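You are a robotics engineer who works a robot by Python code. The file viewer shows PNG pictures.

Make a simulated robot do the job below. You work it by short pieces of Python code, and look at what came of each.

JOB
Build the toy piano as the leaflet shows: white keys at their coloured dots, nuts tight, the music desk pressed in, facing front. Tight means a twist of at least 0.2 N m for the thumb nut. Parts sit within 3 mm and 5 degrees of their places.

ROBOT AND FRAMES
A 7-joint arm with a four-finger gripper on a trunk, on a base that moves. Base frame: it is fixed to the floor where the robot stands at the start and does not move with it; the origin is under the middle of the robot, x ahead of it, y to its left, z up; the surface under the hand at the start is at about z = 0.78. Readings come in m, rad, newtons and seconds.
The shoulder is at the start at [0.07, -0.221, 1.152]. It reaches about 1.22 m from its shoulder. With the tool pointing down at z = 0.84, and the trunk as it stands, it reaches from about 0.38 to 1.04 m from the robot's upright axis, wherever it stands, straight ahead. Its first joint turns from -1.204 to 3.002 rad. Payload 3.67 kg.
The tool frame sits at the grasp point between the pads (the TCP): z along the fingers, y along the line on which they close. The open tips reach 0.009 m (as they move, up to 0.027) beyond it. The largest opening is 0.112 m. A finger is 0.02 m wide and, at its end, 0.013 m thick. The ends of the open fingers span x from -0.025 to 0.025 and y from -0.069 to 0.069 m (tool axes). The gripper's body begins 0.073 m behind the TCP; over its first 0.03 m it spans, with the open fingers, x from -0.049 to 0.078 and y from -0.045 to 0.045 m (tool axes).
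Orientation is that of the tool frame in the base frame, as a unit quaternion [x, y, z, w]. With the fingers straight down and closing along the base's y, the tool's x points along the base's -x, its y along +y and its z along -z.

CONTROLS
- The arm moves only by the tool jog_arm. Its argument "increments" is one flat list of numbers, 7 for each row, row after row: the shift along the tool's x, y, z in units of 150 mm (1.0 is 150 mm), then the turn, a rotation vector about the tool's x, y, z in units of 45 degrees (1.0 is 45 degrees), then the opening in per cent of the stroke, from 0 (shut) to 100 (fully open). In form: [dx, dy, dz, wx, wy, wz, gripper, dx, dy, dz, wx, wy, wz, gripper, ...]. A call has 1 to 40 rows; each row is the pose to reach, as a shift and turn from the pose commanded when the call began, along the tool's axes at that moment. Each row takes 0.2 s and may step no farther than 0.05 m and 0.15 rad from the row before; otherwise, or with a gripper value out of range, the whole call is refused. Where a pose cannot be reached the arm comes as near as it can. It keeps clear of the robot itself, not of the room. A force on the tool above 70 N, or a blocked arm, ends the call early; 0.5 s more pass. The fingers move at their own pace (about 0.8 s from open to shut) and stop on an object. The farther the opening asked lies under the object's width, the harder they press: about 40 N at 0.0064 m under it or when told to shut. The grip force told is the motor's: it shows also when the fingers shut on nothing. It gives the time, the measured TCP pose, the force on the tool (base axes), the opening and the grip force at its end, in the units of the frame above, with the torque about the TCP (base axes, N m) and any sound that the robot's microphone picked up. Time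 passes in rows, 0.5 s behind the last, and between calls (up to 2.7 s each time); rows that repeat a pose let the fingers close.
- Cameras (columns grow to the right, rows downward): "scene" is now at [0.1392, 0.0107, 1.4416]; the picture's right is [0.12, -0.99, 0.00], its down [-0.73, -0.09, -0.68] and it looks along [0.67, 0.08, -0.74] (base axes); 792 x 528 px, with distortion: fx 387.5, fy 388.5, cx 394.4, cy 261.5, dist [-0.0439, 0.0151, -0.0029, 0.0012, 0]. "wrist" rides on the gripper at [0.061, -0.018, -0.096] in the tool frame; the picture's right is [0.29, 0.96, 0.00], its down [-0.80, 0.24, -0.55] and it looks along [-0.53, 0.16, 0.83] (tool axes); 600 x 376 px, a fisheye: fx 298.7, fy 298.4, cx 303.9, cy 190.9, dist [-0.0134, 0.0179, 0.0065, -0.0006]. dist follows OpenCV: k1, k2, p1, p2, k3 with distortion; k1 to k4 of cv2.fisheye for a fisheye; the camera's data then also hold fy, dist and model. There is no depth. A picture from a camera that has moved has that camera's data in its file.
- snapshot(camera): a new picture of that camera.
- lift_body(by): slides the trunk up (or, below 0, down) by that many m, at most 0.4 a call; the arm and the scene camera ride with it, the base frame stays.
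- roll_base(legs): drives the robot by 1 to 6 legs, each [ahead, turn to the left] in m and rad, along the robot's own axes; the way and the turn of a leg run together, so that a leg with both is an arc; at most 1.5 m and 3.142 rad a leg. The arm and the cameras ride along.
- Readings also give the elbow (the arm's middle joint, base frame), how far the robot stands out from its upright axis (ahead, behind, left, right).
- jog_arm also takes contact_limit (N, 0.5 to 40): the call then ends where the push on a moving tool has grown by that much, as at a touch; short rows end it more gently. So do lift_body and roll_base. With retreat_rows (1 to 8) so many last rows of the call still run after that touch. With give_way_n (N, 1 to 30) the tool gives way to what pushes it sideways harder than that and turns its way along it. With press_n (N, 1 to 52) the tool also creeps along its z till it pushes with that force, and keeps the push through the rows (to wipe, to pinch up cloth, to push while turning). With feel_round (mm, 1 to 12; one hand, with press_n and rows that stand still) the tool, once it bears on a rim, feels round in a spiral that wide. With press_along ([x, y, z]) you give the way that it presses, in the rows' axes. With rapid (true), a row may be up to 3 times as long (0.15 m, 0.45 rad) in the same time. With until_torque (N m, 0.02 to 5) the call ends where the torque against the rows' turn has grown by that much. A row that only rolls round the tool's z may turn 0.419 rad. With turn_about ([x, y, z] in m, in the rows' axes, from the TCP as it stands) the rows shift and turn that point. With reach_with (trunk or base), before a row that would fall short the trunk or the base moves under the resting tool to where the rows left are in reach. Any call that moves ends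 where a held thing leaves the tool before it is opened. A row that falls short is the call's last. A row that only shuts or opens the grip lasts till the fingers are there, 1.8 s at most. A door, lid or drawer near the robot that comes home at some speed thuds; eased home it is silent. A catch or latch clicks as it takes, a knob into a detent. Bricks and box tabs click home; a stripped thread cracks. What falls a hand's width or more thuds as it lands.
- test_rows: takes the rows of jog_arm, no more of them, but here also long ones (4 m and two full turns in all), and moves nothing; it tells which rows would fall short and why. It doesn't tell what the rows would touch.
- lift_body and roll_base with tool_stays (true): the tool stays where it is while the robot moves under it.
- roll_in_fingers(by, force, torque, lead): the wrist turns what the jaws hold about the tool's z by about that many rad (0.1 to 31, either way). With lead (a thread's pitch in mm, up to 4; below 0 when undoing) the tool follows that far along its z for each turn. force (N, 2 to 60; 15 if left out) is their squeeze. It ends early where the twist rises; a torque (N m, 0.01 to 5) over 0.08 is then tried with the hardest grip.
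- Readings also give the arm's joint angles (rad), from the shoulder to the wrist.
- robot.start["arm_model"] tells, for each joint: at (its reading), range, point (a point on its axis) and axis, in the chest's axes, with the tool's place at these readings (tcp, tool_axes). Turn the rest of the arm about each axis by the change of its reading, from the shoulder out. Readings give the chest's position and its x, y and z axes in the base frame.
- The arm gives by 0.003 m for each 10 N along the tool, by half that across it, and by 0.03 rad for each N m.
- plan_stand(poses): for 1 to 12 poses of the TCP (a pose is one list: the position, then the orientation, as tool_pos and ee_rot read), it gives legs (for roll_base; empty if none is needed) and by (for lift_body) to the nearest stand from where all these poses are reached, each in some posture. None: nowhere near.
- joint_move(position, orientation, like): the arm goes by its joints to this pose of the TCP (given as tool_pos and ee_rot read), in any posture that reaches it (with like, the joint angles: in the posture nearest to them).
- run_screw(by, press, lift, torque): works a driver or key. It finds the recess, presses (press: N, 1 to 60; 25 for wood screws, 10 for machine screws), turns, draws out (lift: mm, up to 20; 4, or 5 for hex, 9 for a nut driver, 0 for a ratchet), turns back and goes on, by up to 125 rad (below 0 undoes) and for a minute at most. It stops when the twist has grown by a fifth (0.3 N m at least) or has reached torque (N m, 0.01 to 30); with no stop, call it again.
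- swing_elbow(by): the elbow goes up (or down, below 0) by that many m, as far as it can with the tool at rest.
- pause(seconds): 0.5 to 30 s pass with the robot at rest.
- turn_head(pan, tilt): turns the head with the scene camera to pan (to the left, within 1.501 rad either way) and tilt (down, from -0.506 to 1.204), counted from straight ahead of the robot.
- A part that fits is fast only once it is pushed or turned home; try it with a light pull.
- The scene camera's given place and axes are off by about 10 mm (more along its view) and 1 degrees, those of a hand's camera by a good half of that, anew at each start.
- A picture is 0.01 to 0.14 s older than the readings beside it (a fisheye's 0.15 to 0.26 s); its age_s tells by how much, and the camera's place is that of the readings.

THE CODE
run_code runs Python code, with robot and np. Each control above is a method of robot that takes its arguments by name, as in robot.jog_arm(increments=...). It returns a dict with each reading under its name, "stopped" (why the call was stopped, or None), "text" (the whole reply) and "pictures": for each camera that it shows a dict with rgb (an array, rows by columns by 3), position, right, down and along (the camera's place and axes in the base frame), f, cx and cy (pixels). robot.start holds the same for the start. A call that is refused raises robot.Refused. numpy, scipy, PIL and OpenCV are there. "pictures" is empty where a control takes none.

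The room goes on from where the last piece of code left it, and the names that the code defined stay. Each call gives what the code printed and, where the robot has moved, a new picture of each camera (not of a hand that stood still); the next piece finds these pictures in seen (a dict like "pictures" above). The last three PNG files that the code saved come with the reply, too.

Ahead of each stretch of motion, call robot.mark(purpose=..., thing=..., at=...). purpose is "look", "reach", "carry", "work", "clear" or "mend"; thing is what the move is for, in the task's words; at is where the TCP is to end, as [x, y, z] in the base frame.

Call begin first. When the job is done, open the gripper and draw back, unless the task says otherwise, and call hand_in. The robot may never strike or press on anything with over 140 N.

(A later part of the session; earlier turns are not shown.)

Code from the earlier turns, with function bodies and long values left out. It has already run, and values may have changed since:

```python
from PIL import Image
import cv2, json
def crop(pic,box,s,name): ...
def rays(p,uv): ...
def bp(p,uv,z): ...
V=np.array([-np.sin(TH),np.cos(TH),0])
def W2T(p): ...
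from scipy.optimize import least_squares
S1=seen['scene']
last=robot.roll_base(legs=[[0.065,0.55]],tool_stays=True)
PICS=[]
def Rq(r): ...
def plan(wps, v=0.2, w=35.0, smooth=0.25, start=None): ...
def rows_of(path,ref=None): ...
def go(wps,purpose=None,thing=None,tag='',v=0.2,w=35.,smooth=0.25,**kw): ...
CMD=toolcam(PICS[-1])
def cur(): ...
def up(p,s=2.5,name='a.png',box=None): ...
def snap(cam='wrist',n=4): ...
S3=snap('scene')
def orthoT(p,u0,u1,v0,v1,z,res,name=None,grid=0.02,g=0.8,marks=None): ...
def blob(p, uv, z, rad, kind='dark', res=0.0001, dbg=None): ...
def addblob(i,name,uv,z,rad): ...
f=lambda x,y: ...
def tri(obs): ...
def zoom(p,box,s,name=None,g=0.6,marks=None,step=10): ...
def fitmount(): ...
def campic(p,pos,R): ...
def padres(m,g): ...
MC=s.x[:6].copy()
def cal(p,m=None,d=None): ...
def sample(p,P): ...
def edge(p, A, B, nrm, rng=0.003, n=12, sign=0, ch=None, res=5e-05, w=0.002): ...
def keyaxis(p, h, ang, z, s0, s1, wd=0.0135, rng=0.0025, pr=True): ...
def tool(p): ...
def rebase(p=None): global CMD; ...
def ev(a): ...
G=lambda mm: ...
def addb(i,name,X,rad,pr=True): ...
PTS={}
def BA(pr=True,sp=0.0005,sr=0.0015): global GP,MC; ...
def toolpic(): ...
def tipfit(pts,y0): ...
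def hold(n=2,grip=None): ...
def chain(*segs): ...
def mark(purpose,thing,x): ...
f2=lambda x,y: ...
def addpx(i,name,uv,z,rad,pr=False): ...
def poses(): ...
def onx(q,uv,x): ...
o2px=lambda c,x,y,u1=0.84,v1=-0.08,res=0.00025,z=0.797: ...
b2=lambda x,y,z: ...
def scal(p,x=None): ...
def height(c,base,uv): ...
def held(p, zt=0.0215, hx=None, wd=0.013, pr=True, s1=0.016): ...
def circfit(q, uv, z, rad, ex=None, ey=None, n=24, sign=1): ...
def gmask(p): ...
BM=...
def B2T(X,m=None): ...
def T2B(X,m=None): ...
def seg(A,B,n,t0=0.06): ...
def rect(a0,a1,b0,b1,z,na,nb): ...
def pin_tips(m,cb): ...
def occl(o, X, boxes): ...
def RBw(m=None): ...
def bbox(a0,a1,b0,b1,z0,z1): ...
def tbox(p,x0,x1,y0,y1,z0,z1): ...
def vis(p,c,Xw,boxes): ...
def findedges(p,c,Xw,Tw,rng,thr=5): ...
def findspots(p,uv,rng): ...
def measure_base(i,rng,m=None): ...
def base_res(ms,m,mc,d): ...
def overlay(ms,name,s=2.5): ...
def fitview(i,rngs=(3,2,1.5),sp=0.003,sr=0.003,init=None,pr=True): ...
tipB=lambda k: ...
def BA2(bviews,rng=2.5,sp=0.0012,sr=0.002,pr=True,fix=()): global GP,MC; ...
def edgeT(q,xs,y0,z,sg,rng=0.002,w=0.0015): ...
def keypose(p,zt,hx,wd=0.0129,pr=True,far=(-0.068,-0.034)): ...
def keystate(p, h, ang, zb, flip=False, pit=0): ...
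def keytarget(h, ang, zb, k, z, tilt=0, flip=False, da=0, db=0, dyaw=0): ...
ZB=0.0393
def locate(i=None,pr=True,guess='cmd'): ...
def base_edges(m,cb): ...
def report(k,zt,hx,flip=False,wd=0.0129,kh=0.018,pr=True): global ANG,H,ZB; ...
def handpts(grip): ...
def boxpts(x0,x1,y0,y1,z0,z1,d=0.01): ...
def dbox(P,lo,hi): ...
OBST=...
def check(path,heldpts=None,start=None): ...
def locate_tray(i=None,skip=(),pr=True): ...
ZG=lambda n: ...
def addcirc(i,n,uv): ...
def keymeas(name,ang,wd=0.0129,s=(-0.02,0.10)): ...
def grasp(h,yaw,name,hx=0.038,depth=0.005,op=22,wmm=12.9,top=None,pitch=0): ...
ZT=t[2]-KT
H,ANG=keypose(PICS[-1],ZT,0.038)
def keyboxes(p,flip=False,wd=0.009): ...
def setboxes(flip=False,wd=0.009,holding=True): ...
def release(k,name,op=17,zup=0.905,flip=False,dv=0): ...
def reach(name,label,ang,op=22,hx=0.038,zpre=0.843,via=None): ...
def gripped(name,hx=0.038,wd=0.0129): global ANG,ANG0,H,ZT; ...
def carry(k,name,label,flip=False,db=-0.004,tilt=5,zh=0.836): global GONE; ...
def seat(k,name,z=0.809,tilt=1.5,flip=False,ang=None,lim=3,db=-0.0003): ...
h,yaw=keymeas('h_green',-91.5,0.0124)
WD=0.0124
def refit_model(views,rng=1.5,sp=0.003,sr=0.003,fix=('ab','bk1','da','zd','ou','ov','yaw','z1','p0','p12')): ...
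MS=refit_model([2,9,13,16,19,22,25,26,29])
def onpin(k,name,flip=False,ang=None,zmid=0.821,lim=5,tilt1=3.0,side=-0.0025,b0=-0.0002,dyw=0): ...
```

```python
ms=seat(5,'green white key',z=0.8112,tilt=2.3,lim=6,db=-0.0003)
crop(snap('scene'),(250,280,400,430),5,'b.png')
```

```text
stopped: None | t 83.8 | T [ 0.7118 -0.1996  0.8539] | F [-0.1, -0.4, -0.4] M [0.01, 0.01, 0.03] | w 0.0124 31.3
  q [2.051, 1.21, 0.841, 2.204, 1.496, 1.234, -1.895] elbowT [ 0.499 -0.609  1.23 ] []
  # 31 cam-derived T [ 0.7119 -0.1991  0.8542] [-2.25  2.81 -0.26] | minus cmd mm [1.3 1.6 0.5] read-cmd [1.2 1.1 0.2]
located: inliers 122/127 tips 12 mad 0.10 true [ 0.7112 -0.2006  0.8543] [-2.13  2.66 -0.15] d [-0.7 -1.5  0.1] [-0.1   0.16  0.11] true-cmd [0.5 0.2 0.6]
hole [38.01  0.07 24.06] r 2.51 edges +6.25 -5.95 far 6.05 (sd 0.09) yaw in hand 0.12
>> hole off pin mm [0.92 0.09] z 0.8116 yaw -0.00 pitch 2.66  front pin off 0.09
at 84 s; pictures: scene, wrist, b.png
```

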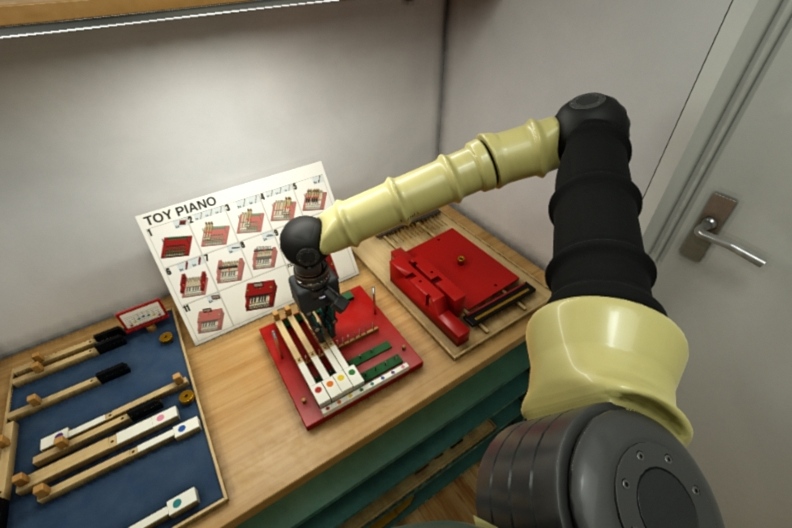

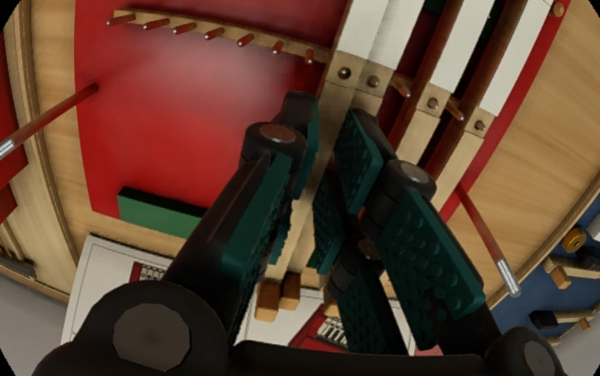

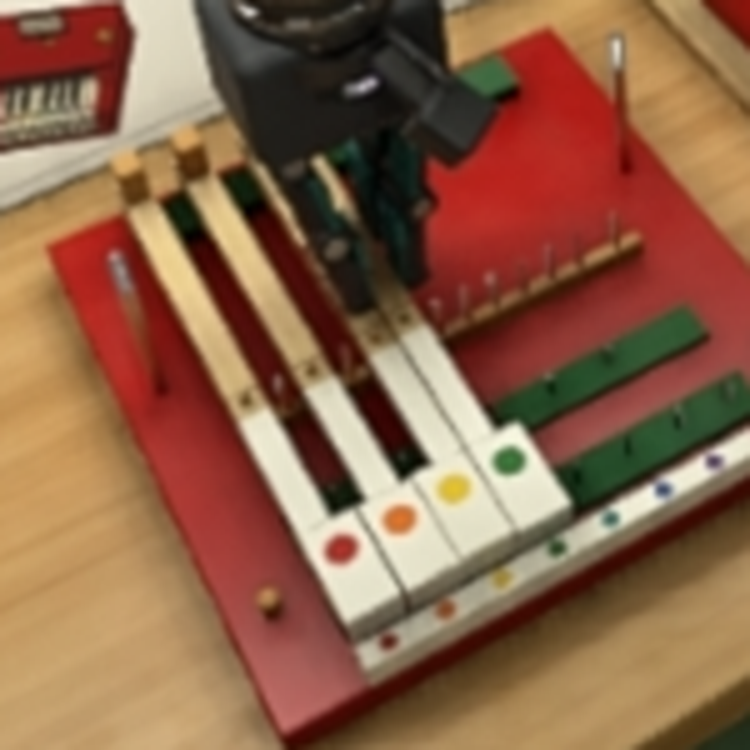

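```python
release(5,'green white key')
rebase(); x=cur()
for n,ang,hx in(('h_teal',88,0.038),('h_blue',87.5,0.038),('h_pink',88,0.046)):
    t=PTS[n]+hx*ev(ang)
    pth=plan([[x[0]-0.01,-0.16,0.935,5,0,0,G(22)],[0.66,-0.02,0.935,35,0,0,G(22)],[t[0],t[1],0.885,ang,0,0,G(22)],[t[0],t[1],0.824,ang,0,0,G(22),0.1]],v=0.2,w=38)
    print(n,robot.test_rows(increments=rows_of(pth,CMD))['text'])
```

```text
stopped: None | t 85.6 | T [ 0.7122 -0.2003  0.9041] | F [-0.2, -0.5, 0.9] M [0.02, -0.02, -0.01] | w 0.0167 0.0
  q [2.131, 1.223, 0.867, 2.213, 1.576, 1.316, -1.918] elbowT [ 0.49  -0.616  1.241] []
  # 32 cam-derived T [ 0.7123 -0.1993  0.904 ] [-2.21  2.44  0.09] | minus cmd mm [ 1.2  1.3 -1. ] read-cmd [ 1.   0.2 -0.9]
located: inliers 116/123 tips 13 mad 0.09 true [ 0.7103 -0.2006  0.9024] [-2.14  2.42  0.14] d [-2.  -1.3 -1.6] [-0.05  0.03  0.06] true-cmd [-0.9 -0.  -2.6]
h_teal every row is in reach
h_blue every row is in reach
h_pink would fall short: row 14, 15, 16, 17, 18 (row 14: joint 7 at its end (1 is at the shoulder); short by 0.011 m and 0.035 rad; another posture of the arm reaches the last pose; with reach_with the robot looks for a place from which the rows are in reach)
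at 86 s; pictures: scene, wrist, a.png, b.png
```

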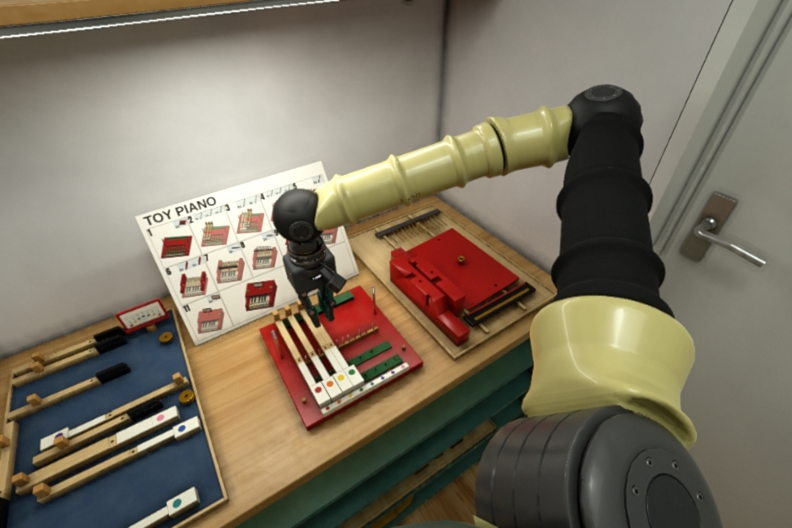

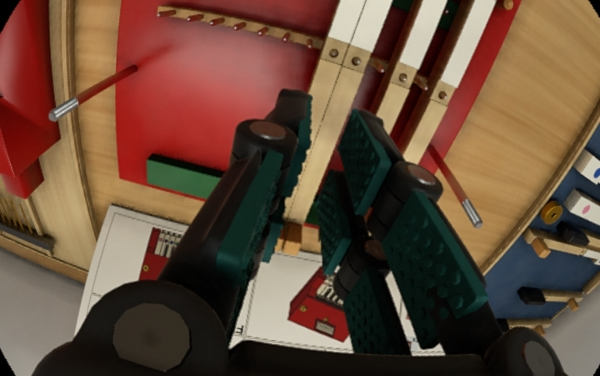

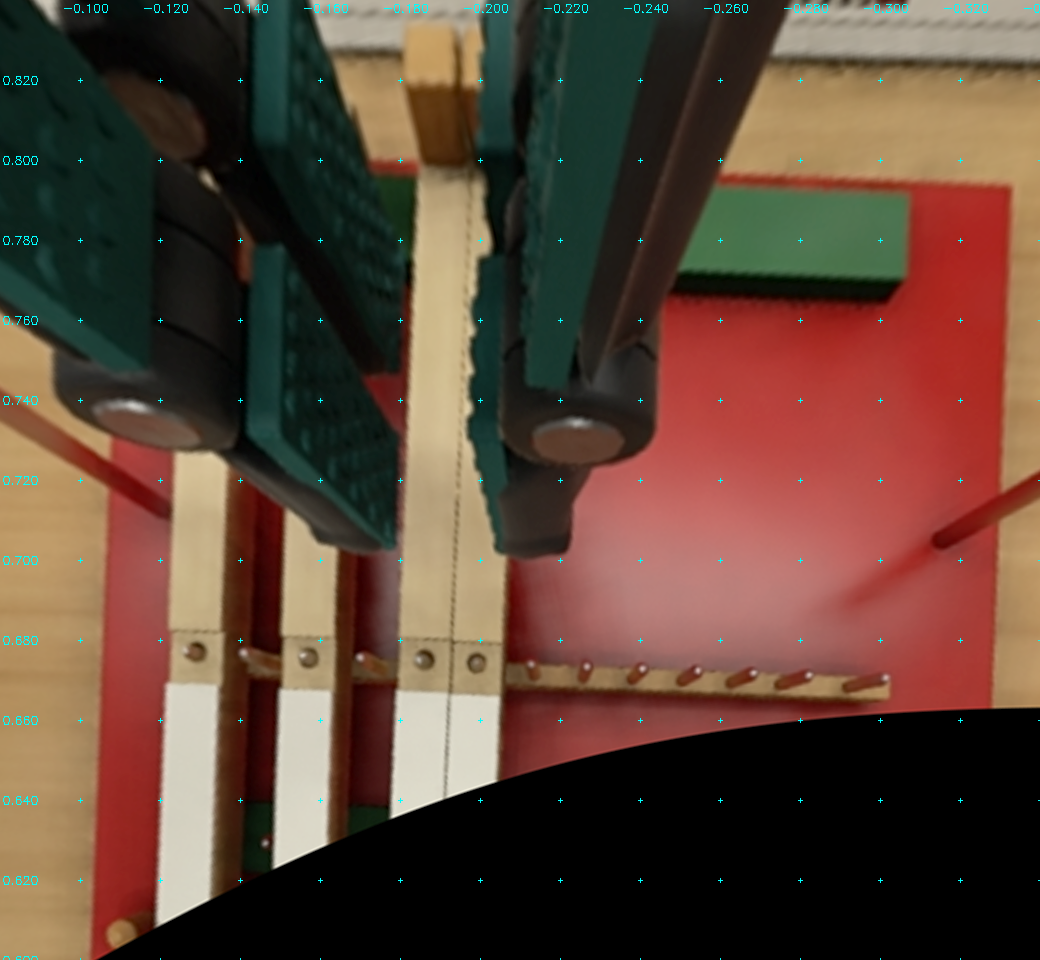

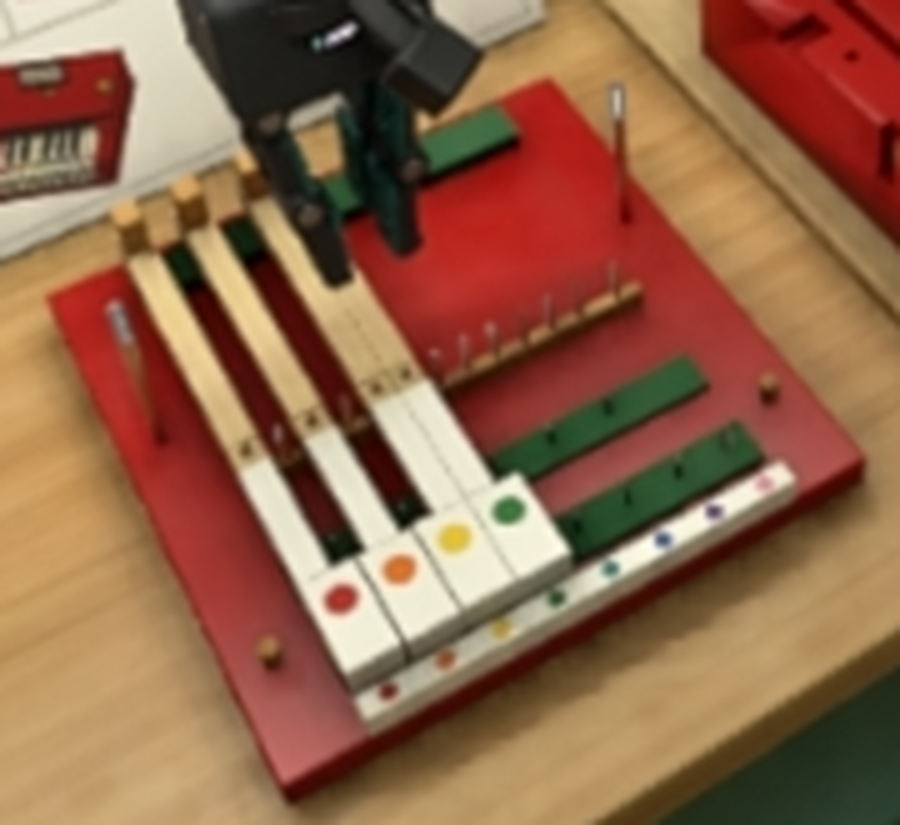

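```python
reach('h_teal','teal white key',88)
h,yaw=keymeas('h_teal',88,0.0124)
```

```text
rows 18 clearance mm: {'hand-rodL': (22, 2.6)}
stopped: None | t 89.6 | T [0.5616 0.2644 0.8474] | F [-0.4, -0.1, -1.1] M [-0.01, 0.0, 0.0] | w 0.0214 0.0
  q [1.826, 0.229, 1.145, 2.011, 1.655, 1.136, -2.712] elbowT [ 0.699 -0.156  1.266] []
  # 33 cam-derived T [0.5603 0.2655 0.8475] [87.92  0.13 -0.12] | minus cmd mm [1.6 4.3 4.5] read-cmd [2.9 3.1 4.4]
too few landmarks ['h_b5']
h_teal hole [0.5571 0.2245 0.8011] r 2.48 moved [-0.3  1.2 -0. ] half width 6.25 res 0.04 tool yaw wanted 87.90
at 90 s; pictures: scene, wrist
```

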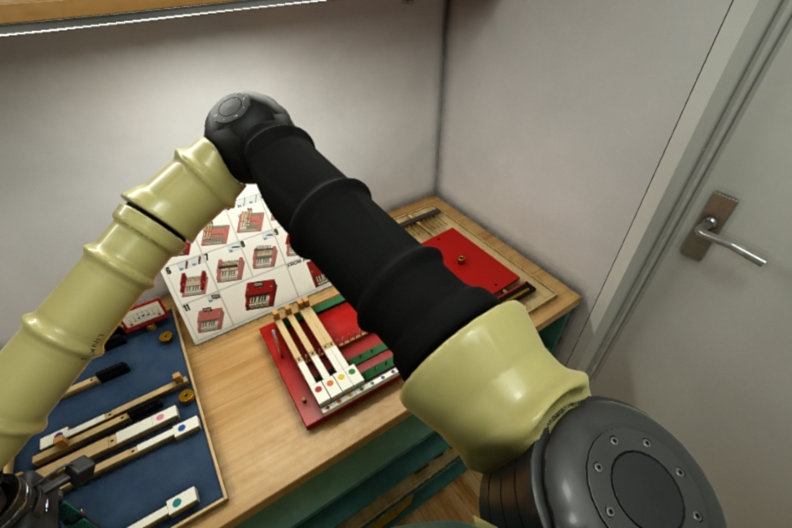

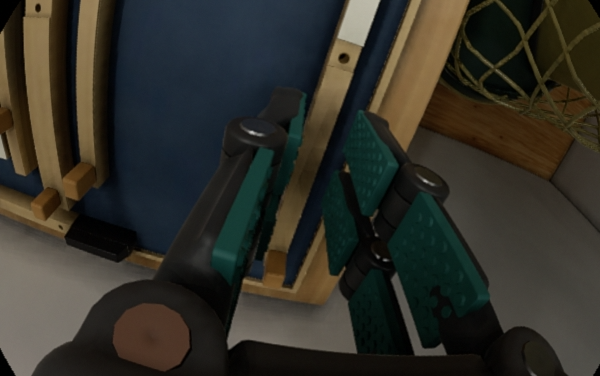

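```python
grasp(h,yaw,'teal white key',depth=0.005,wmm=12.4)
gripped('h_teal',wd=WD); up(PICS[-1],2)
```

```text
stopped: None | t 91.4 | T [0.5585 0.2607 0.8227] | F [0.4, 0.4, -0.3] M [0.0, 0.01, 0.0] | w 0.0123 32.4
  q [1.805, 0.22, 1.117, 2.009, 1.618, 1.117, -2.693] elbowT [ 0.697 -0.149  1.256] ['mean force: [0.17, 0.56, 0.58]']
  # 34 cam-derived T [0.5601 0.2626 0.8236] [87.83 -0.02  0.09] | minus cmd mm [ 1.6  0.1 -1. ] read-cmd [ 0.  -1.8 -1.9]
too few landmarks ['h_b5']
zt 0.0212 depth 6.0
hole [37.41  0.27 22.15] r 2.48 edges +6.60 -5.90 far 6.15 (sd 0.07) yaw in hand 0.26
at 91 s; pictures: scene, wrist, a.png
```

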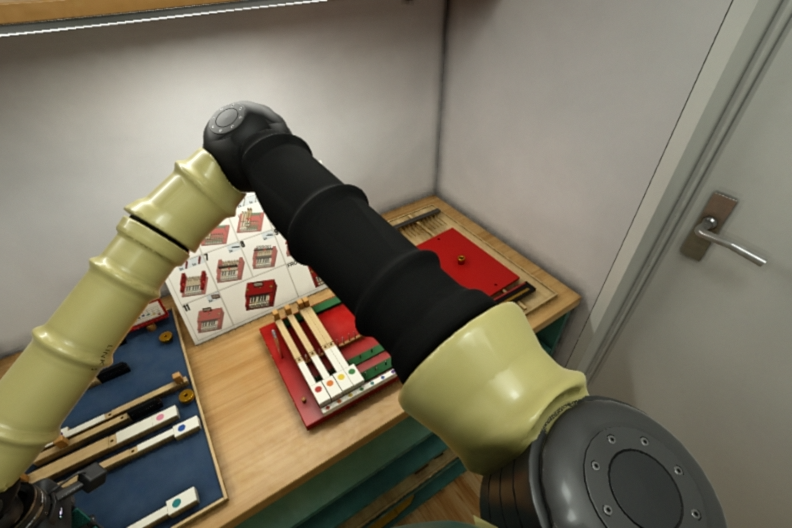

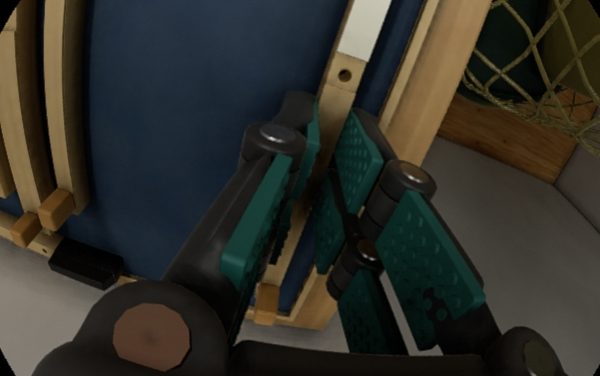

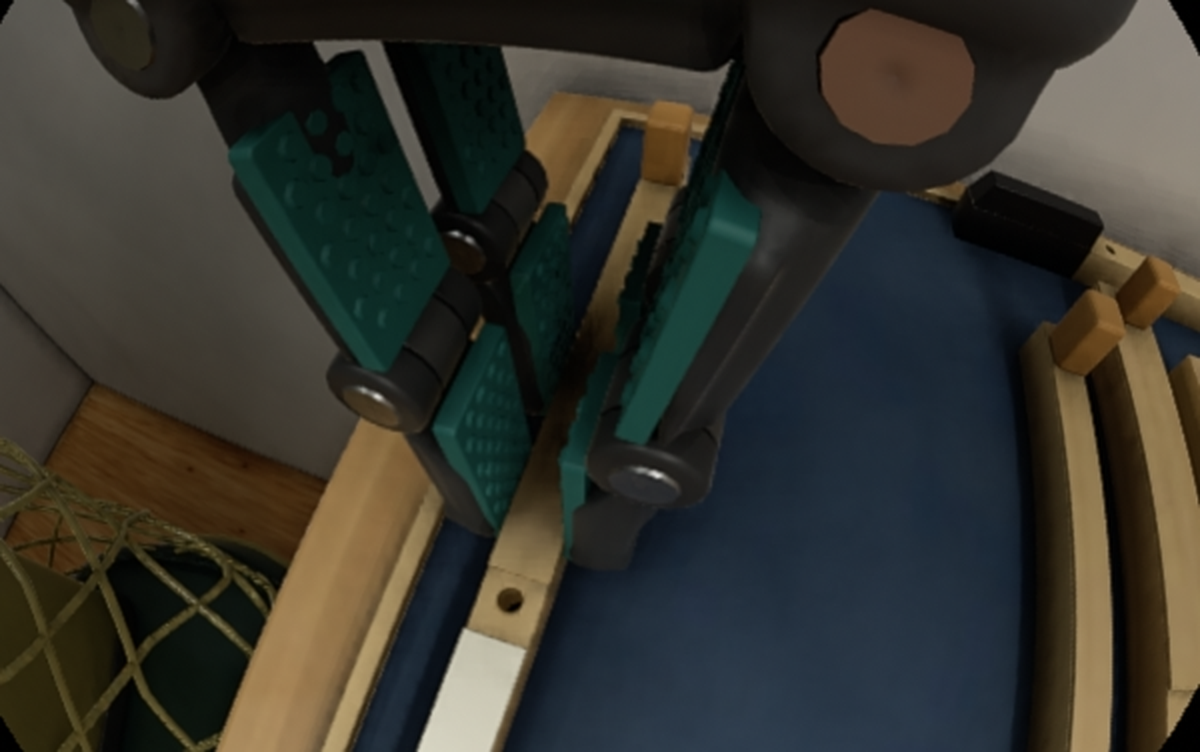

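```python
def zt_from_hole(p,zt,hx,wd):
    h,a=keypose(p,zt,hx,wd,pr=False); return zt-(h[1]-0.0001)/0.185
ZT=zt_from_hole(PICS[-1],ZT,H[0],WD); H,ANG=keypose(PICS[-1],ZT,H[0],WD); ANG0=ANG; print(ZT)
sc=scal(S3); print('table right corners',W2T(bp(sc,[(436,195.5),(581,298)],0.78)))
# door frame and handle from two head views (before and after the base move)
s1=scal(S1)
for nm,a,b in(('handle tip',(477,193),(765,263)),('plate top',(432,148),(717,191)),('plate bottom',(428,205),(681,253))):
    X,e=tri([(s1,np.array(a,float)),(sc,np.array(b,float))]); print(nm,W2T(X),e)
o=sc['position']
for uv in [(765,263),(705,228),(680,110),(745,0),(600,310)]:
    k=rays(sc,[uv])[0]; print(uv,[W2T(o+(v-o@V)/(k@V)*k).round(3) for v in(-0.75,-0.8)])
zoom(S3,(560,0,792,380),3,'a.png',0.9,step=20);
```

```text
hole [37.55  0.1  21.26] r 2.47 edges +6.40 -6.00 far 5.90 (sd 0.06) yaw in hand 0.29
0.020261195918624915
table right corners [[ 1.0554 -0.7976  0.78  ]
 [ 0.4715 -0.7768  0.78  ]]
handle tip [ 0.2282 -0.8185  1.0402] [array([0., 0.]), array([ 0., -0.])]
plate top [ 0.3593 -0.8921  1.0905] [array([-0. , -0.8]), array([-0.3,  0.9])]
plate bottom [ 0.3517 -0.8609  0.9581] [array([-0.1, -0.9]), array([-0.3,  1. ])]
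(765, 263) [array([ 0.225, -0.75 ,  1.077]), array([ 0.227, -0.8  ,  1.05 ])]
(705, 228) [array([ 0.319, -0.75 ,  1.09 ]), array([ 0.328, -0.8  ,  1.063])]
(680, 110) [array([ 0.433, -0.75 ,  1.252]), array([ 0.45 , -0.8  ,  1.238])]
(745, 0) [array([ 0.416, -0.75 ,  1.399]), array([ 0.432, -0.8  ,  1.395])]
(600, 310) [array([ 0.411, -0.75 ,  0.807]), array([ 0.427, -0.8  ,  0.761])]
at 91 s; pictures: a.png
```

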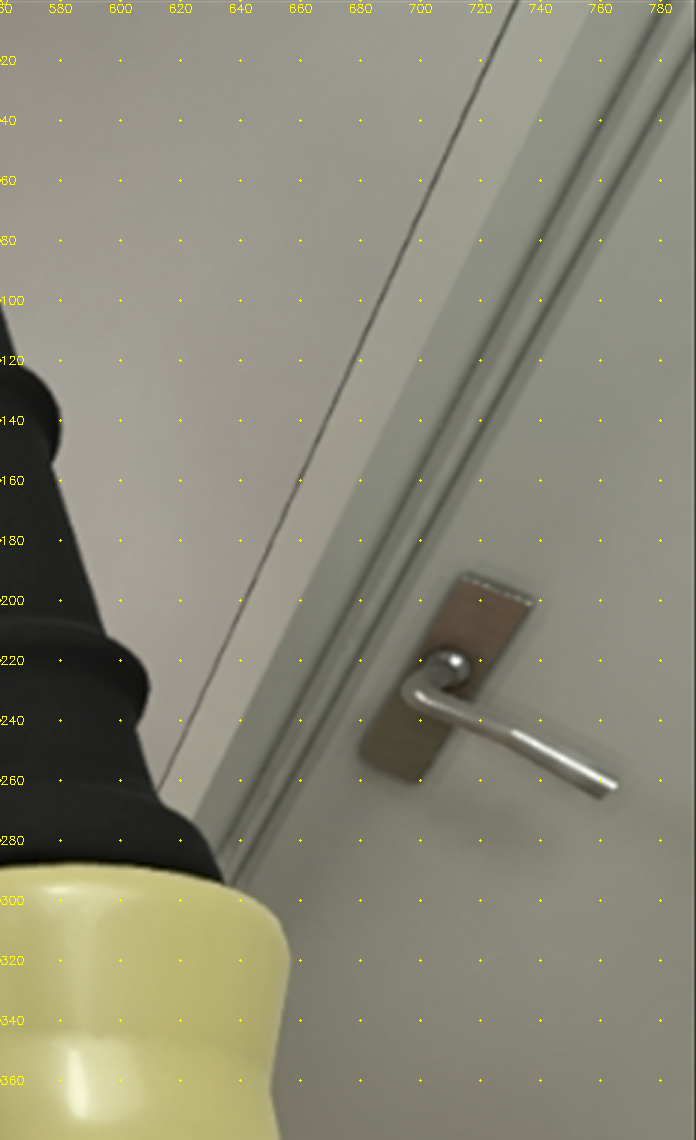

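```python
OBST['wallR']=lambda P:P[:,1]+0.78+0.035*(P[:,0]-0.47); OBST['wallL']=lambda P:0.42-0.035*(P[:,0]-0.5)-P[:,1]
carry(7,'h_teal','teal white key',db=-0.003); ms=report(7,ZT,H[0],wd=WD); print(last['stands out'])
```

```text
rows 21 clearance mm: {'held-rodL': (14, 14.5)}
stopped: None | t 96.2 | T [ 0.7085 -0.233   0.8782] | F [0.1, -0.6, 0.5] M [0.01, 0.01, -0.03] | w 0.0123 33.0
  q [2.15, 1.304, 0.805, 2.239, 1.477, 1.286, -1.953] elbowT [ 0.458 -0.641  1.219] []
  # 35 cam-derived T [ 0.7084 -0.2319  0.8768] [-1.87  5.08 -0.12] | minus cmd mm [ 1.4 -1.1 -0.5] read-cmd [ 1.4 -2.2  0.8]
located: inliers 105/111 tips 9 mad 0.09 true [ 0.7059 -0.2332  0.8772] [-1.75  5.16 -0.17] d [-2.6 -1.3  0.4] [ 0.04 -0.09  0.13] true-cmd [-1.2 -2.4 -0.2]
hole [37.54  0.01 21.26] r 2.49 edges +6.35 -6.00 far 6.00 (sd 0.16) yaw in hand 0.20
>> hole off pin mm [-1.01 -5.57] z 0.8357 yaw 0.29 pitch 5.16  front pin off -6.03
[0.608, 0.28, 0.3, 0.808]
at 96 s; pictures: scene, wrist
```

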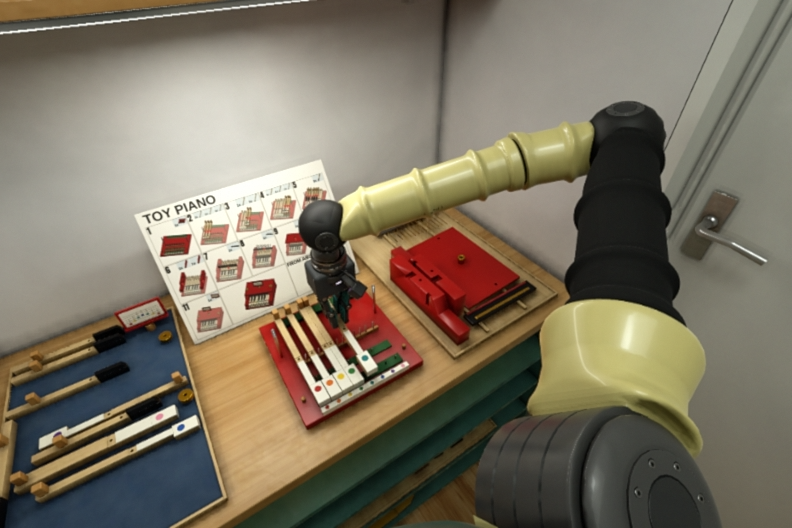

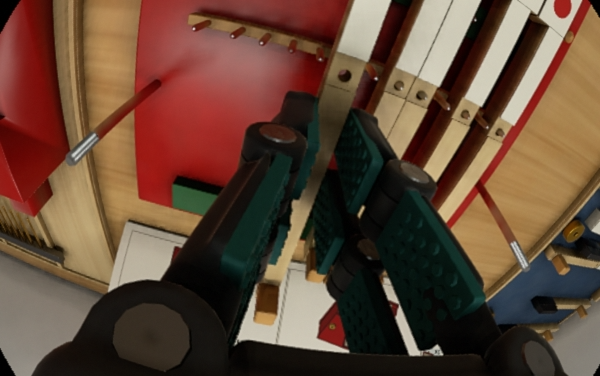

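```python
def state(k,flip=False):
    Hb,ya,pi_=keystate(PICS[-1],H,ANG,ZB,flip); return Hb[0],Hb[1]-BM['p%d'%k],Hb[2],ya
ms=onpin(7,'teal white key')
a_,b_,z_,y_=state(7)
if not last['stopped'] and abs(a_)<0.0013 and abs(b_)<0.0008 and z_<0.823:
    ms=seat(7,'teal white key',z=0.811,tilt=2.3,lim=6)
crop(snap('scene'),(250,280,410,430),5,'b.png')
```

```text
stopped: None | t 97.9 | T [ 0.709  -0.227   0.8599] | F [0.0, 1.1, -0.7] M [0.03, 0.03, -0.03] | w 0.0123 32.2
  q [2.121, 1.272, 0.794, 2.213, 1.499, 1.26, -1.955] elbowT [ 0.474 -0.628  1.22 ] []
  # 36 cam-derived T [ 0.7085 -0.2275  0.8612] [-1.96  2.96 -0.16] | minus cmd mm [0.  0.8 0.1] read-cmd [ 0.6  1.3 -1.3]
located: inliers 106/111 tips 11 mad 0.09 true [ 0.7077 -0.2291  0.8601] [-1.89  2.91 -0.12] d [-0.8 -1.6 -1.2] [-0.04  0.05  0.07] true-cmd [-0.8 -0.8 -1.1]
hole [37.5   0.04 21.26] r 2.48 edges +6.35 -6.00 far 6.05 (sd 0.12) yaw in hand 0.17
>> hole off pin mm [-0.91 -1.36] z 0.8200 yaw 0.18 pitch 2.91  front pin off -1.65
at 98 s; pictures: scene, wrist, b.png
```

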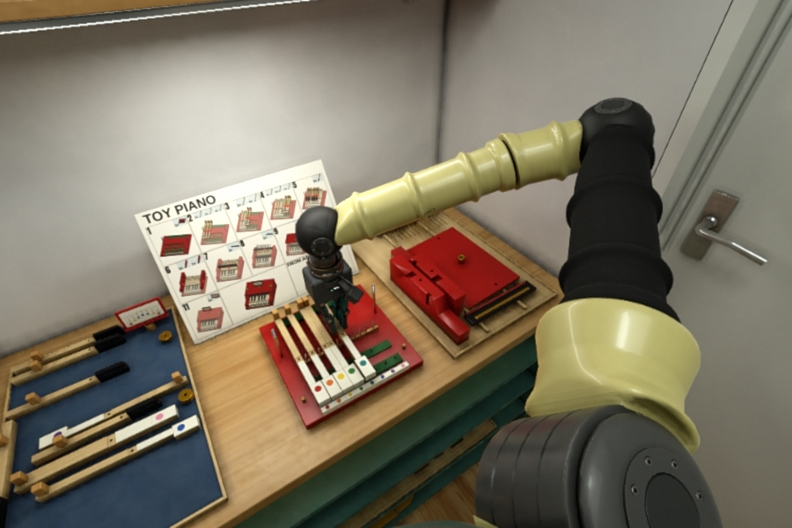

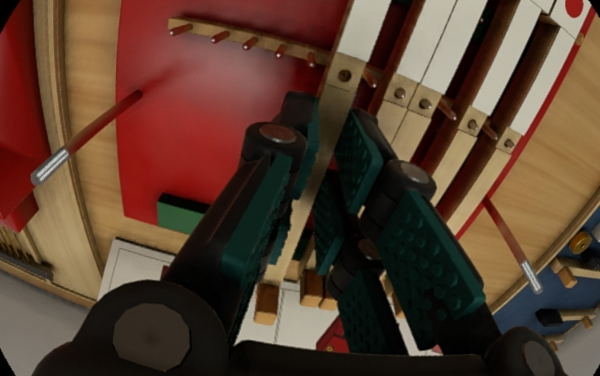

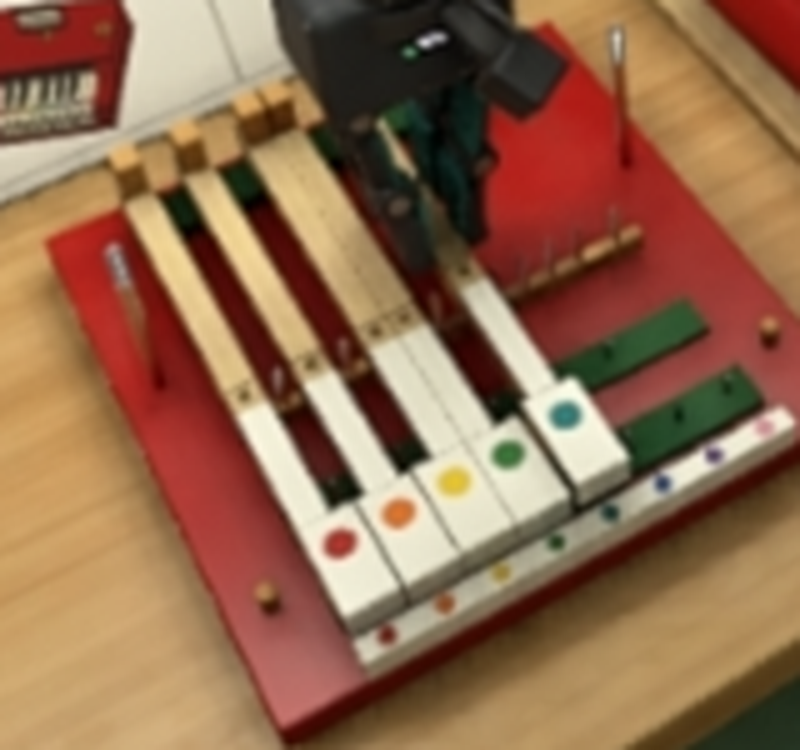

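```python
ms=seat(7,'teal white key',z=0.811,tilt=2.3,lim=6,db=-0.0005)
crop(snap('scene'),(250,280,410,430),5,'b.png')
```

```text
stopped: None | t 99.0 | T [ 0.7115 -0.2292  0.8508] | F [-0.1, 1.4, -0.6] M [0.03, 0.0, -0.07] | w 0.0123 32.8
  q [2.108, 1.264, 0.787, 2.199, 1.506, 1.248, -1.957] elbowT [ 0.477 -0.625  1.22 ] []
  # 37 cam-derived T [ 0.711  -0.2274  0.8505] [-2.29  2.05 -0.11] | minus cmd mm [ 2.1  1.1 -0.3] read-cmd [ 2.6 -0.8  0.1]
located: inliers 91/96 tips 12 mad 0.10 true [ 0.7094 -0.2294  0.8515] [-2.24  2.11 -0.27] d [-1.6 -2.   1. ] [ 0.16 -0.07  0.06] true-cmd [ 0.5 -1.   0.7]
hole [37.56  0.1  21.26] r 2.50 edges +6.35 -6.00 far 6.00 (sd 0.05) yaw in hand 0.20
>> hole off pin mm [ 0.2 -1.2] z 0.8118 yaw -0.20 pitch 2.11  front pin off -0.88
at 99 s; pictures: scene, wrist, b.png
```

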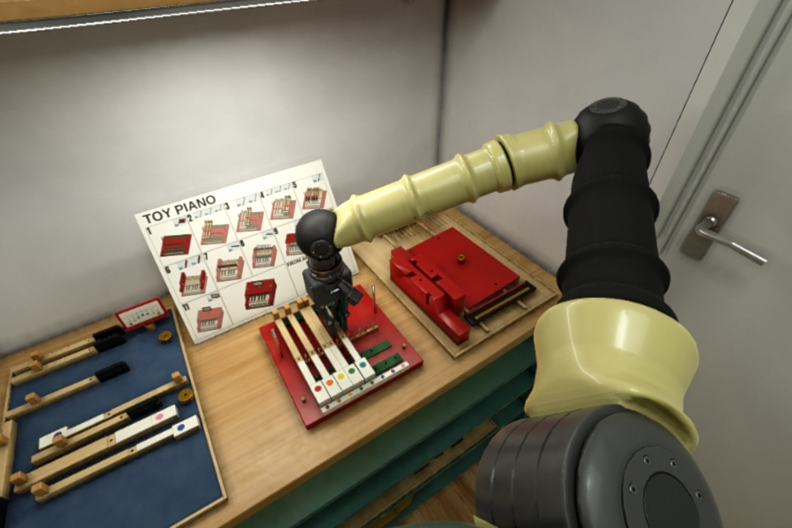

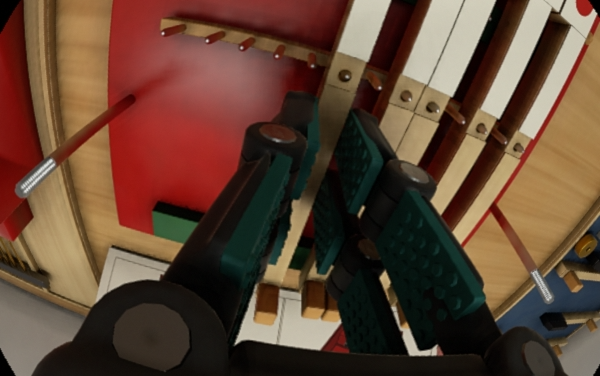

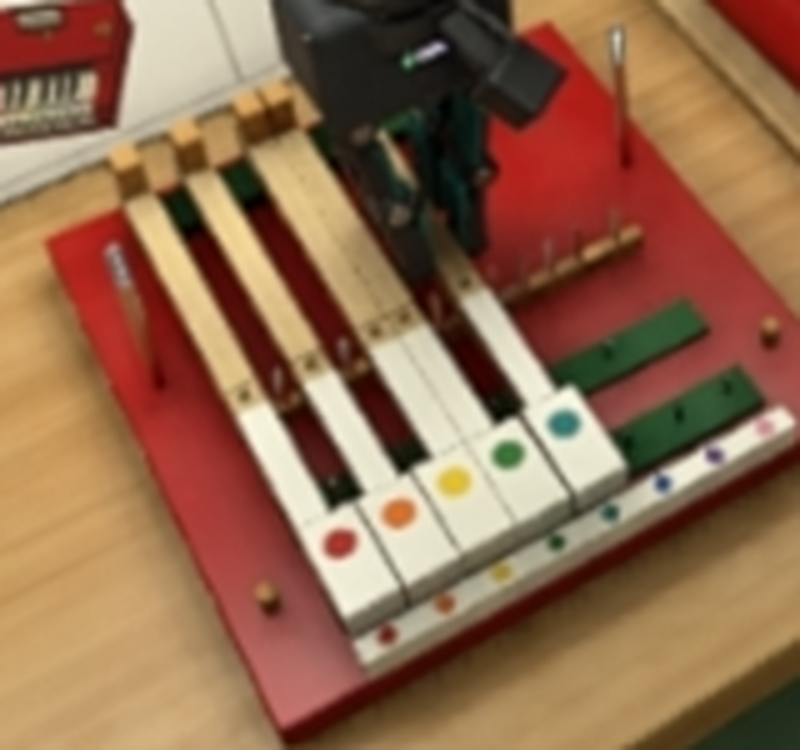

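```python
release(7,'teal white key',op=16.3)
reach('h_blue','blue white key',87.5,op=20,zpre=0.841)
h,yaw=keymeas('h_blue',87.5,0.0124)
c=cal(PICS[-1]); orthoT(c,0.64,0.83,0.16,0.40,0.8024,0.00025,'c.png',0.02,0.6);
```

```text
stopped: None | t 100.8 | T [ 0.7106 -0.2286  0.907 ] | F [0.5, -0.5, 1.0] M [-0.03, 0.02, -0.01] | w 0.0156 0.0
  q [2.169, 1.286, 0.845, 2.213, 1.578, 1.342, -1.979] elbowT [ 0.465 -0.635  1.228] []
  # 38 cam-derived T [ 0.7122 -0.2271  0.9053] [-2.18  2.12 -0.21] | minus cmd mm [2.8 2.3 0.3] read-cmd [1.2 0.8 2. ]
located: inliers 104/107 tips 11 mad 0.09 true [ 0.7091 -0.2294  0.9066] [-2.13  2.23 -0.31] d [-3.1 -2.3  1.3] [ 0.09 -0.11  0.05] true-cmd [-0.3 -0.   1.6]
rows 17 clearance mm: {'hand-rodL': (21, 3.4)}
stopped: None | t 104.5 | T [0.6882 0.2273 0.8381] | F [-0.6, -0.1, -0.5] M [0.01, 0.02, 0.01] | w 0.0197 0.0
  q [1.812, 0.34, 1.105, 1.845, 1.7, 1.152, -2.991] elbowT [ 0.7   -0.214  1.252] []
  # 39 cam-derived T [0.6889 0.2293 0.8377] [87.65 -0.3   0.08] | minus cmd mm [ 1.4  2.9 -3.3] read-cmd [ 0.7  0.9 -2.9]
tray: {'h_b1': 0.5, 'h_purple': 0.5} true [0.6898 0.2281 0.8391] [87.65 -0.3   0.09] d [ 0.9 -1.2  1.4] true-cmd [ 2.3  1.7 -1.9]
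h_blue hole [0.6875 0.1884 0.8011] r 2.43 moved [ 1.6 -0.  -0. ] half width 6.04 res 0.03 tool yaw wanted 87.12
at 105 s; pictures: scene, wrist, a.png, b.png, c.png
```

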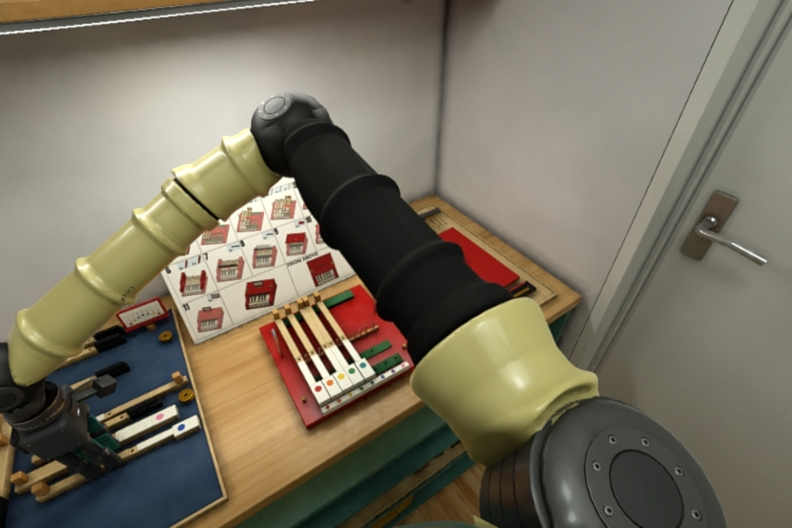

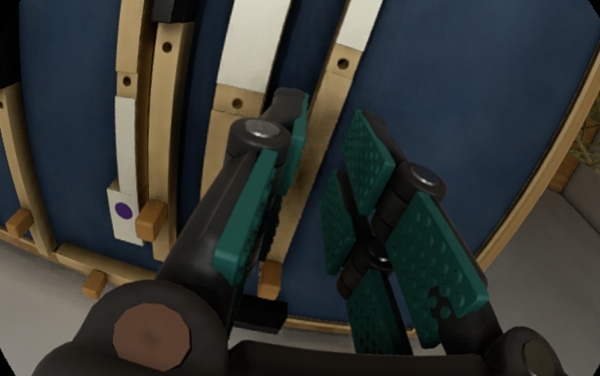

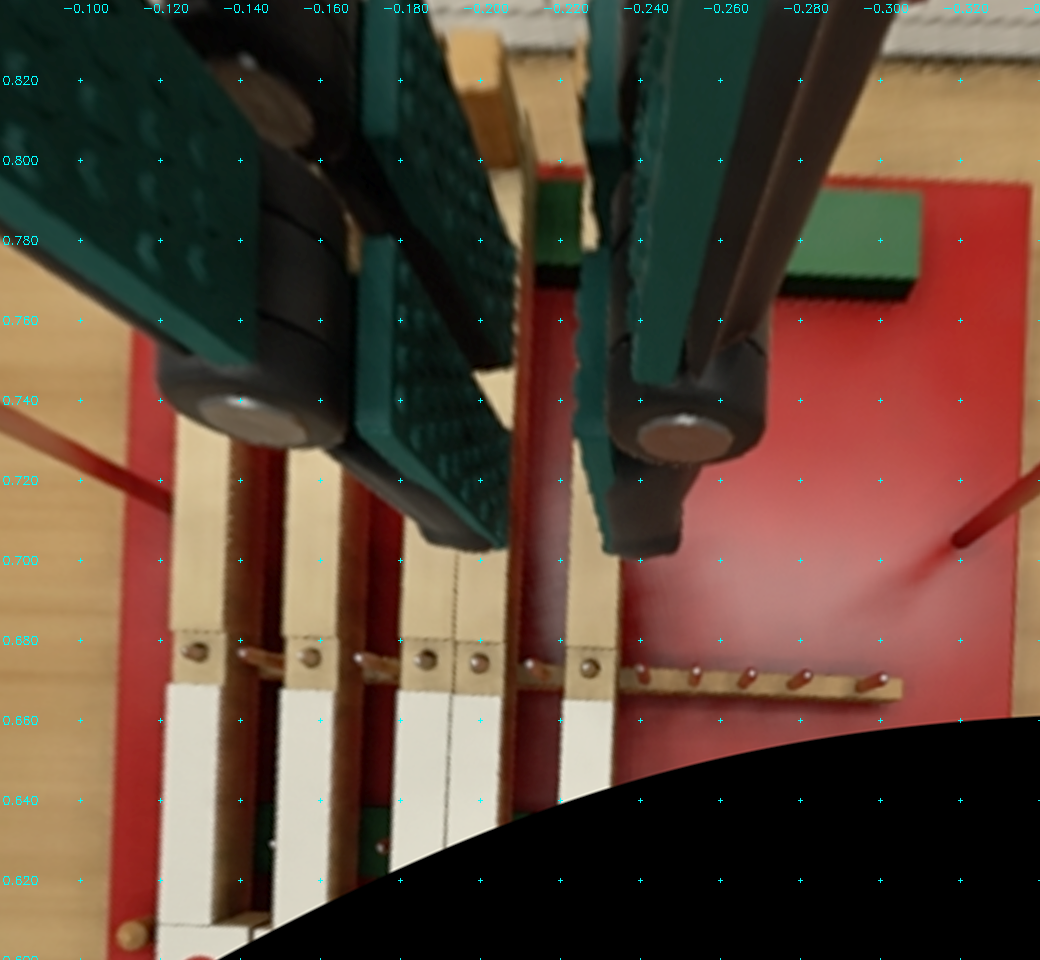

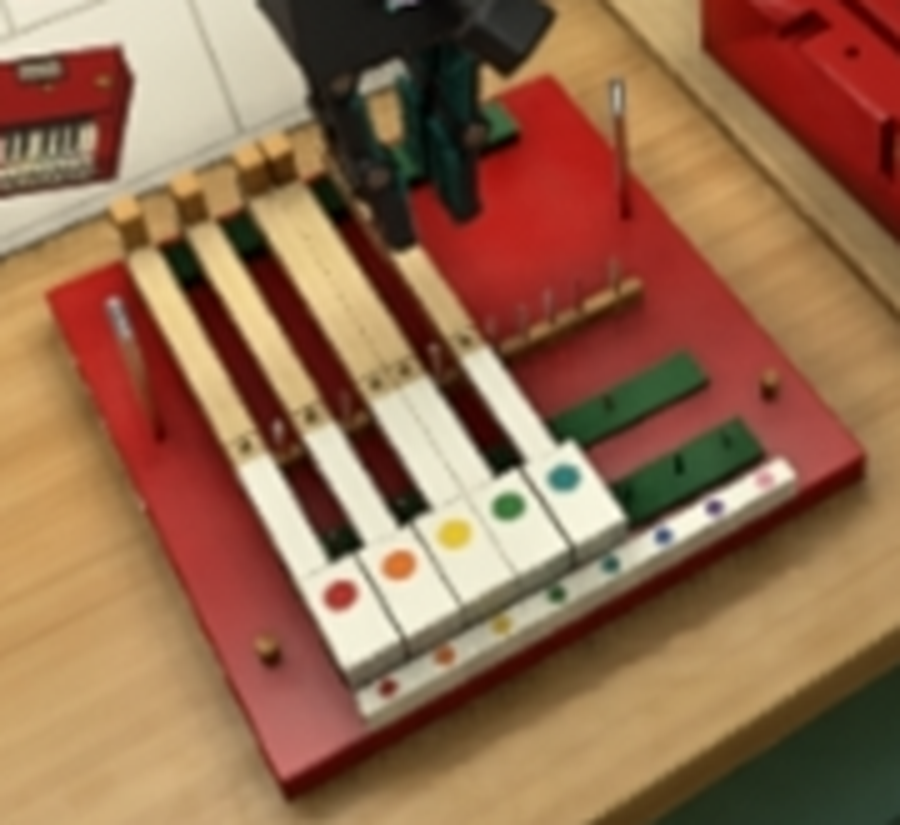

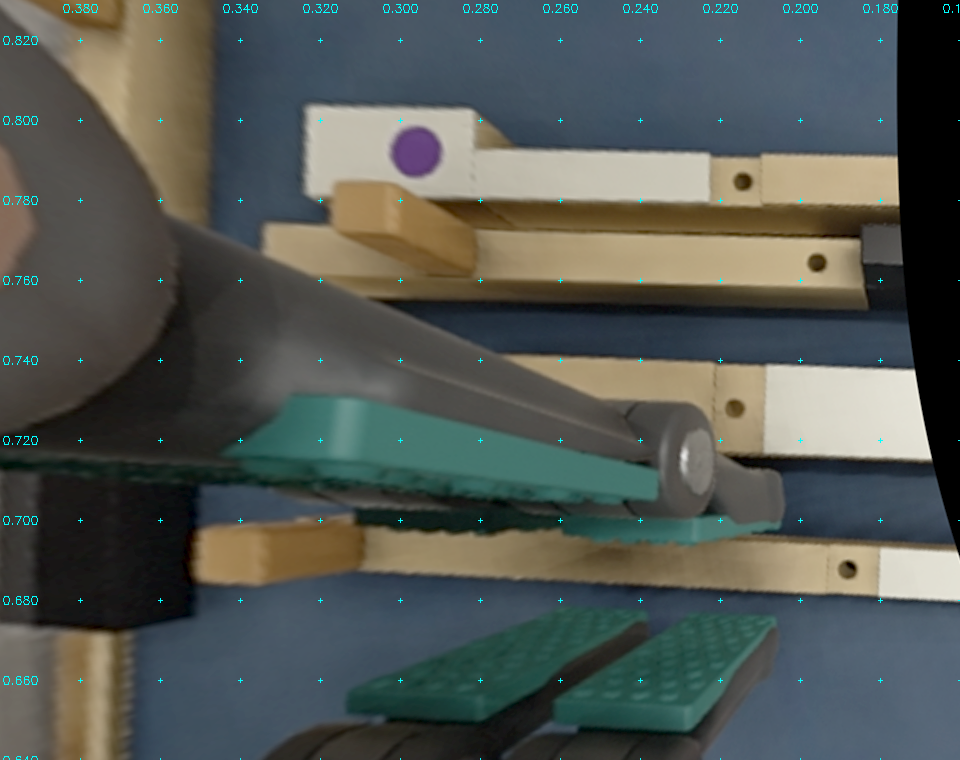

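```python
locate_tray(); h,yaw=keymeas('h_blue',87.3,0.0124)
grasp(h,yaw,'blue white key',depth=0.005,wmm=12.4,op=19)
gripped('h_blue',wd=WD); print('zt by hole',zt_from_hole(PICS[-1],ZT,H[0],WD))
```

```text
tray: {'h_b1': 0.8, 'h_blue': 0.6, 'h_purple': 0.3} true [0.6886 0.2277 0.8412] [87.63 -0.3   0.08] d [-0.3 -1.6  3.5] true-cmd [1.1 1.4 0.2]
h_blue hole [0.6859 0.1882 0.8011] r 2.47 moved [ 0.1 -0.2 -0. ] half width 6.16 res 0.04 tool yaw wanted 87.09
stopped: None | t 106.1 | T [0.6869 0.2273 0.8204] | F [0.9, 0.9, -0.4] M [-0.01, 0.0, -0.01] | w 0.0121 31.9
  q [1.794, 0.335, 1.091, 1.841, 1.681, 1.134, -2.976] elbowT [ 0.702 -0.209  1.244] ['mean force: [-0.27, 0.1, -0.04]']
  # 40 cam-derived T [0.6881 0.2288 0.821 ] [87.05 -0.32 -0.14] | minus cmd mm [ 0.3  2.6 -3.6] read-cmd [-0.9  1.1 -4.2]
tray: {'h_b1': 0.5, 'h_purple': 0.5} true [0.6878 0.2261 0.8209] [87.06 -0.32 -0.14] d [-0.3 -2.6 -0.1] true-cmd [-0.  -0.1 -3.7]
zt 0.0185 depth 8.7
hole [37.85  0.1  19.48] r 2.46 edges +6.40 -6.00 far 6.25 (sd 0.06) yaw in hand 0.09
zt by hole 0.018470238850522548
at 106 s; pictures: scene, wrist
```

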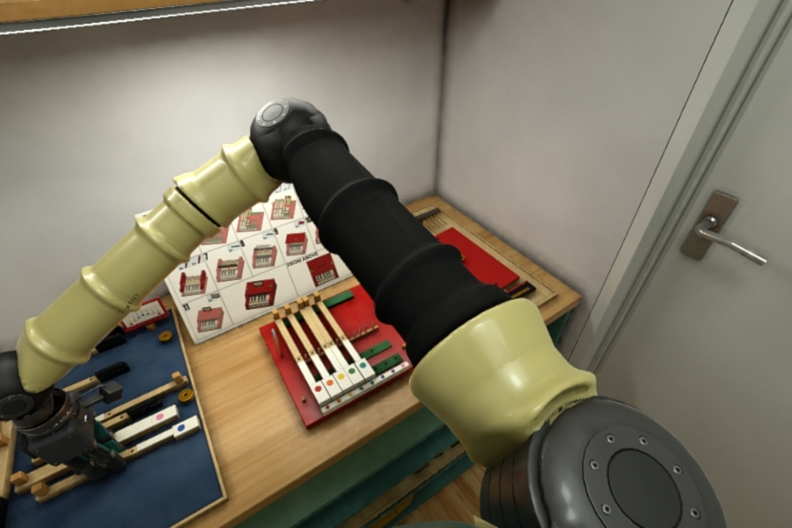

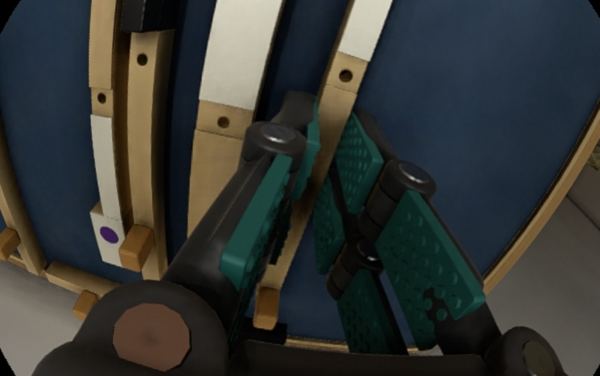

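```python
def shift(a,b,box=(20,0,200,200)):
    A=a['rgb'][box[1]:box[3],box[0]:box[2]].mean(2).astype(np.float32); B=b['rgb'][box[1]:box[3],box[0]:box[2]].mean(2).astype(np.float32)
    return np.round(cv2.phaseCorrelate(A,B,cv2.createHanningWindow(A.shape[::-1],cv2.CV_32F))[0],2)
print(shift(PICS[-1],seen['wrist']),PICS[-1]['sd'],PICS[-1]['age_s'],seen['wrist']['age_s'],PICS[-1]['position']-seen['wrist']['position'])
ps=[robot.snapshot(camera='wrist')['pictures']['wrist'] for k in range(5)]
print([(q['age_s'],round(q['rgb'].mean(),1),shift(ps[0],q)) for q in ps])
print([(i,round(float(q['sd']),1),q['age_s'],(q['possd']*1e3).round(1).max()) for i,q in enumerate(PICS) if i>30])
a=zoom(PICS[39],(90,20,390,240),2.6,None,0.7); b=zoom(PICS[40],(90,20,390,240),2.6,None,0.7); Image.fromarray(np.hstack([a,b])).save('a.png')
```

```text
[0.   0.03] 3.2047114916394666 0.207 0.207 [0. 0. 0.]
[(0.207, np.float64(47.3), array([ 0., -0.])), (0.207, np.float64(52.4), array([-0.  ,  0.03])), (0.207, np.float64(53.9), array([-0.02, -0.01])), (0.207, np.float64(50.7), array([-0.01,  0.01])), (0.207, np.float64(53.0), array([-0.  ,  0.02]))]
[(31, 2.4, 0.205, np.float64(0.0)), (32, 3.1, 0.211, np.float64(0.0)), (33, 2.5, 0.223, np.float64(0.0)), (34, 2.6, 0.195, np.float64(0.0)), (35, 4.8, 0.21, np.float64(0.0)), (36, 1.2, 0.215, np.float64(0.0)), (37, 3.8, 0.219, np.float64(0.0)), (38, 4.7, 0.207, np.float64(0.0)), (39, 1.3, 0.202, np.float64(0.0)), (40, 3.2, 0.207, np.float64(0.0))]
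at 106 s; pictures: a.png
```

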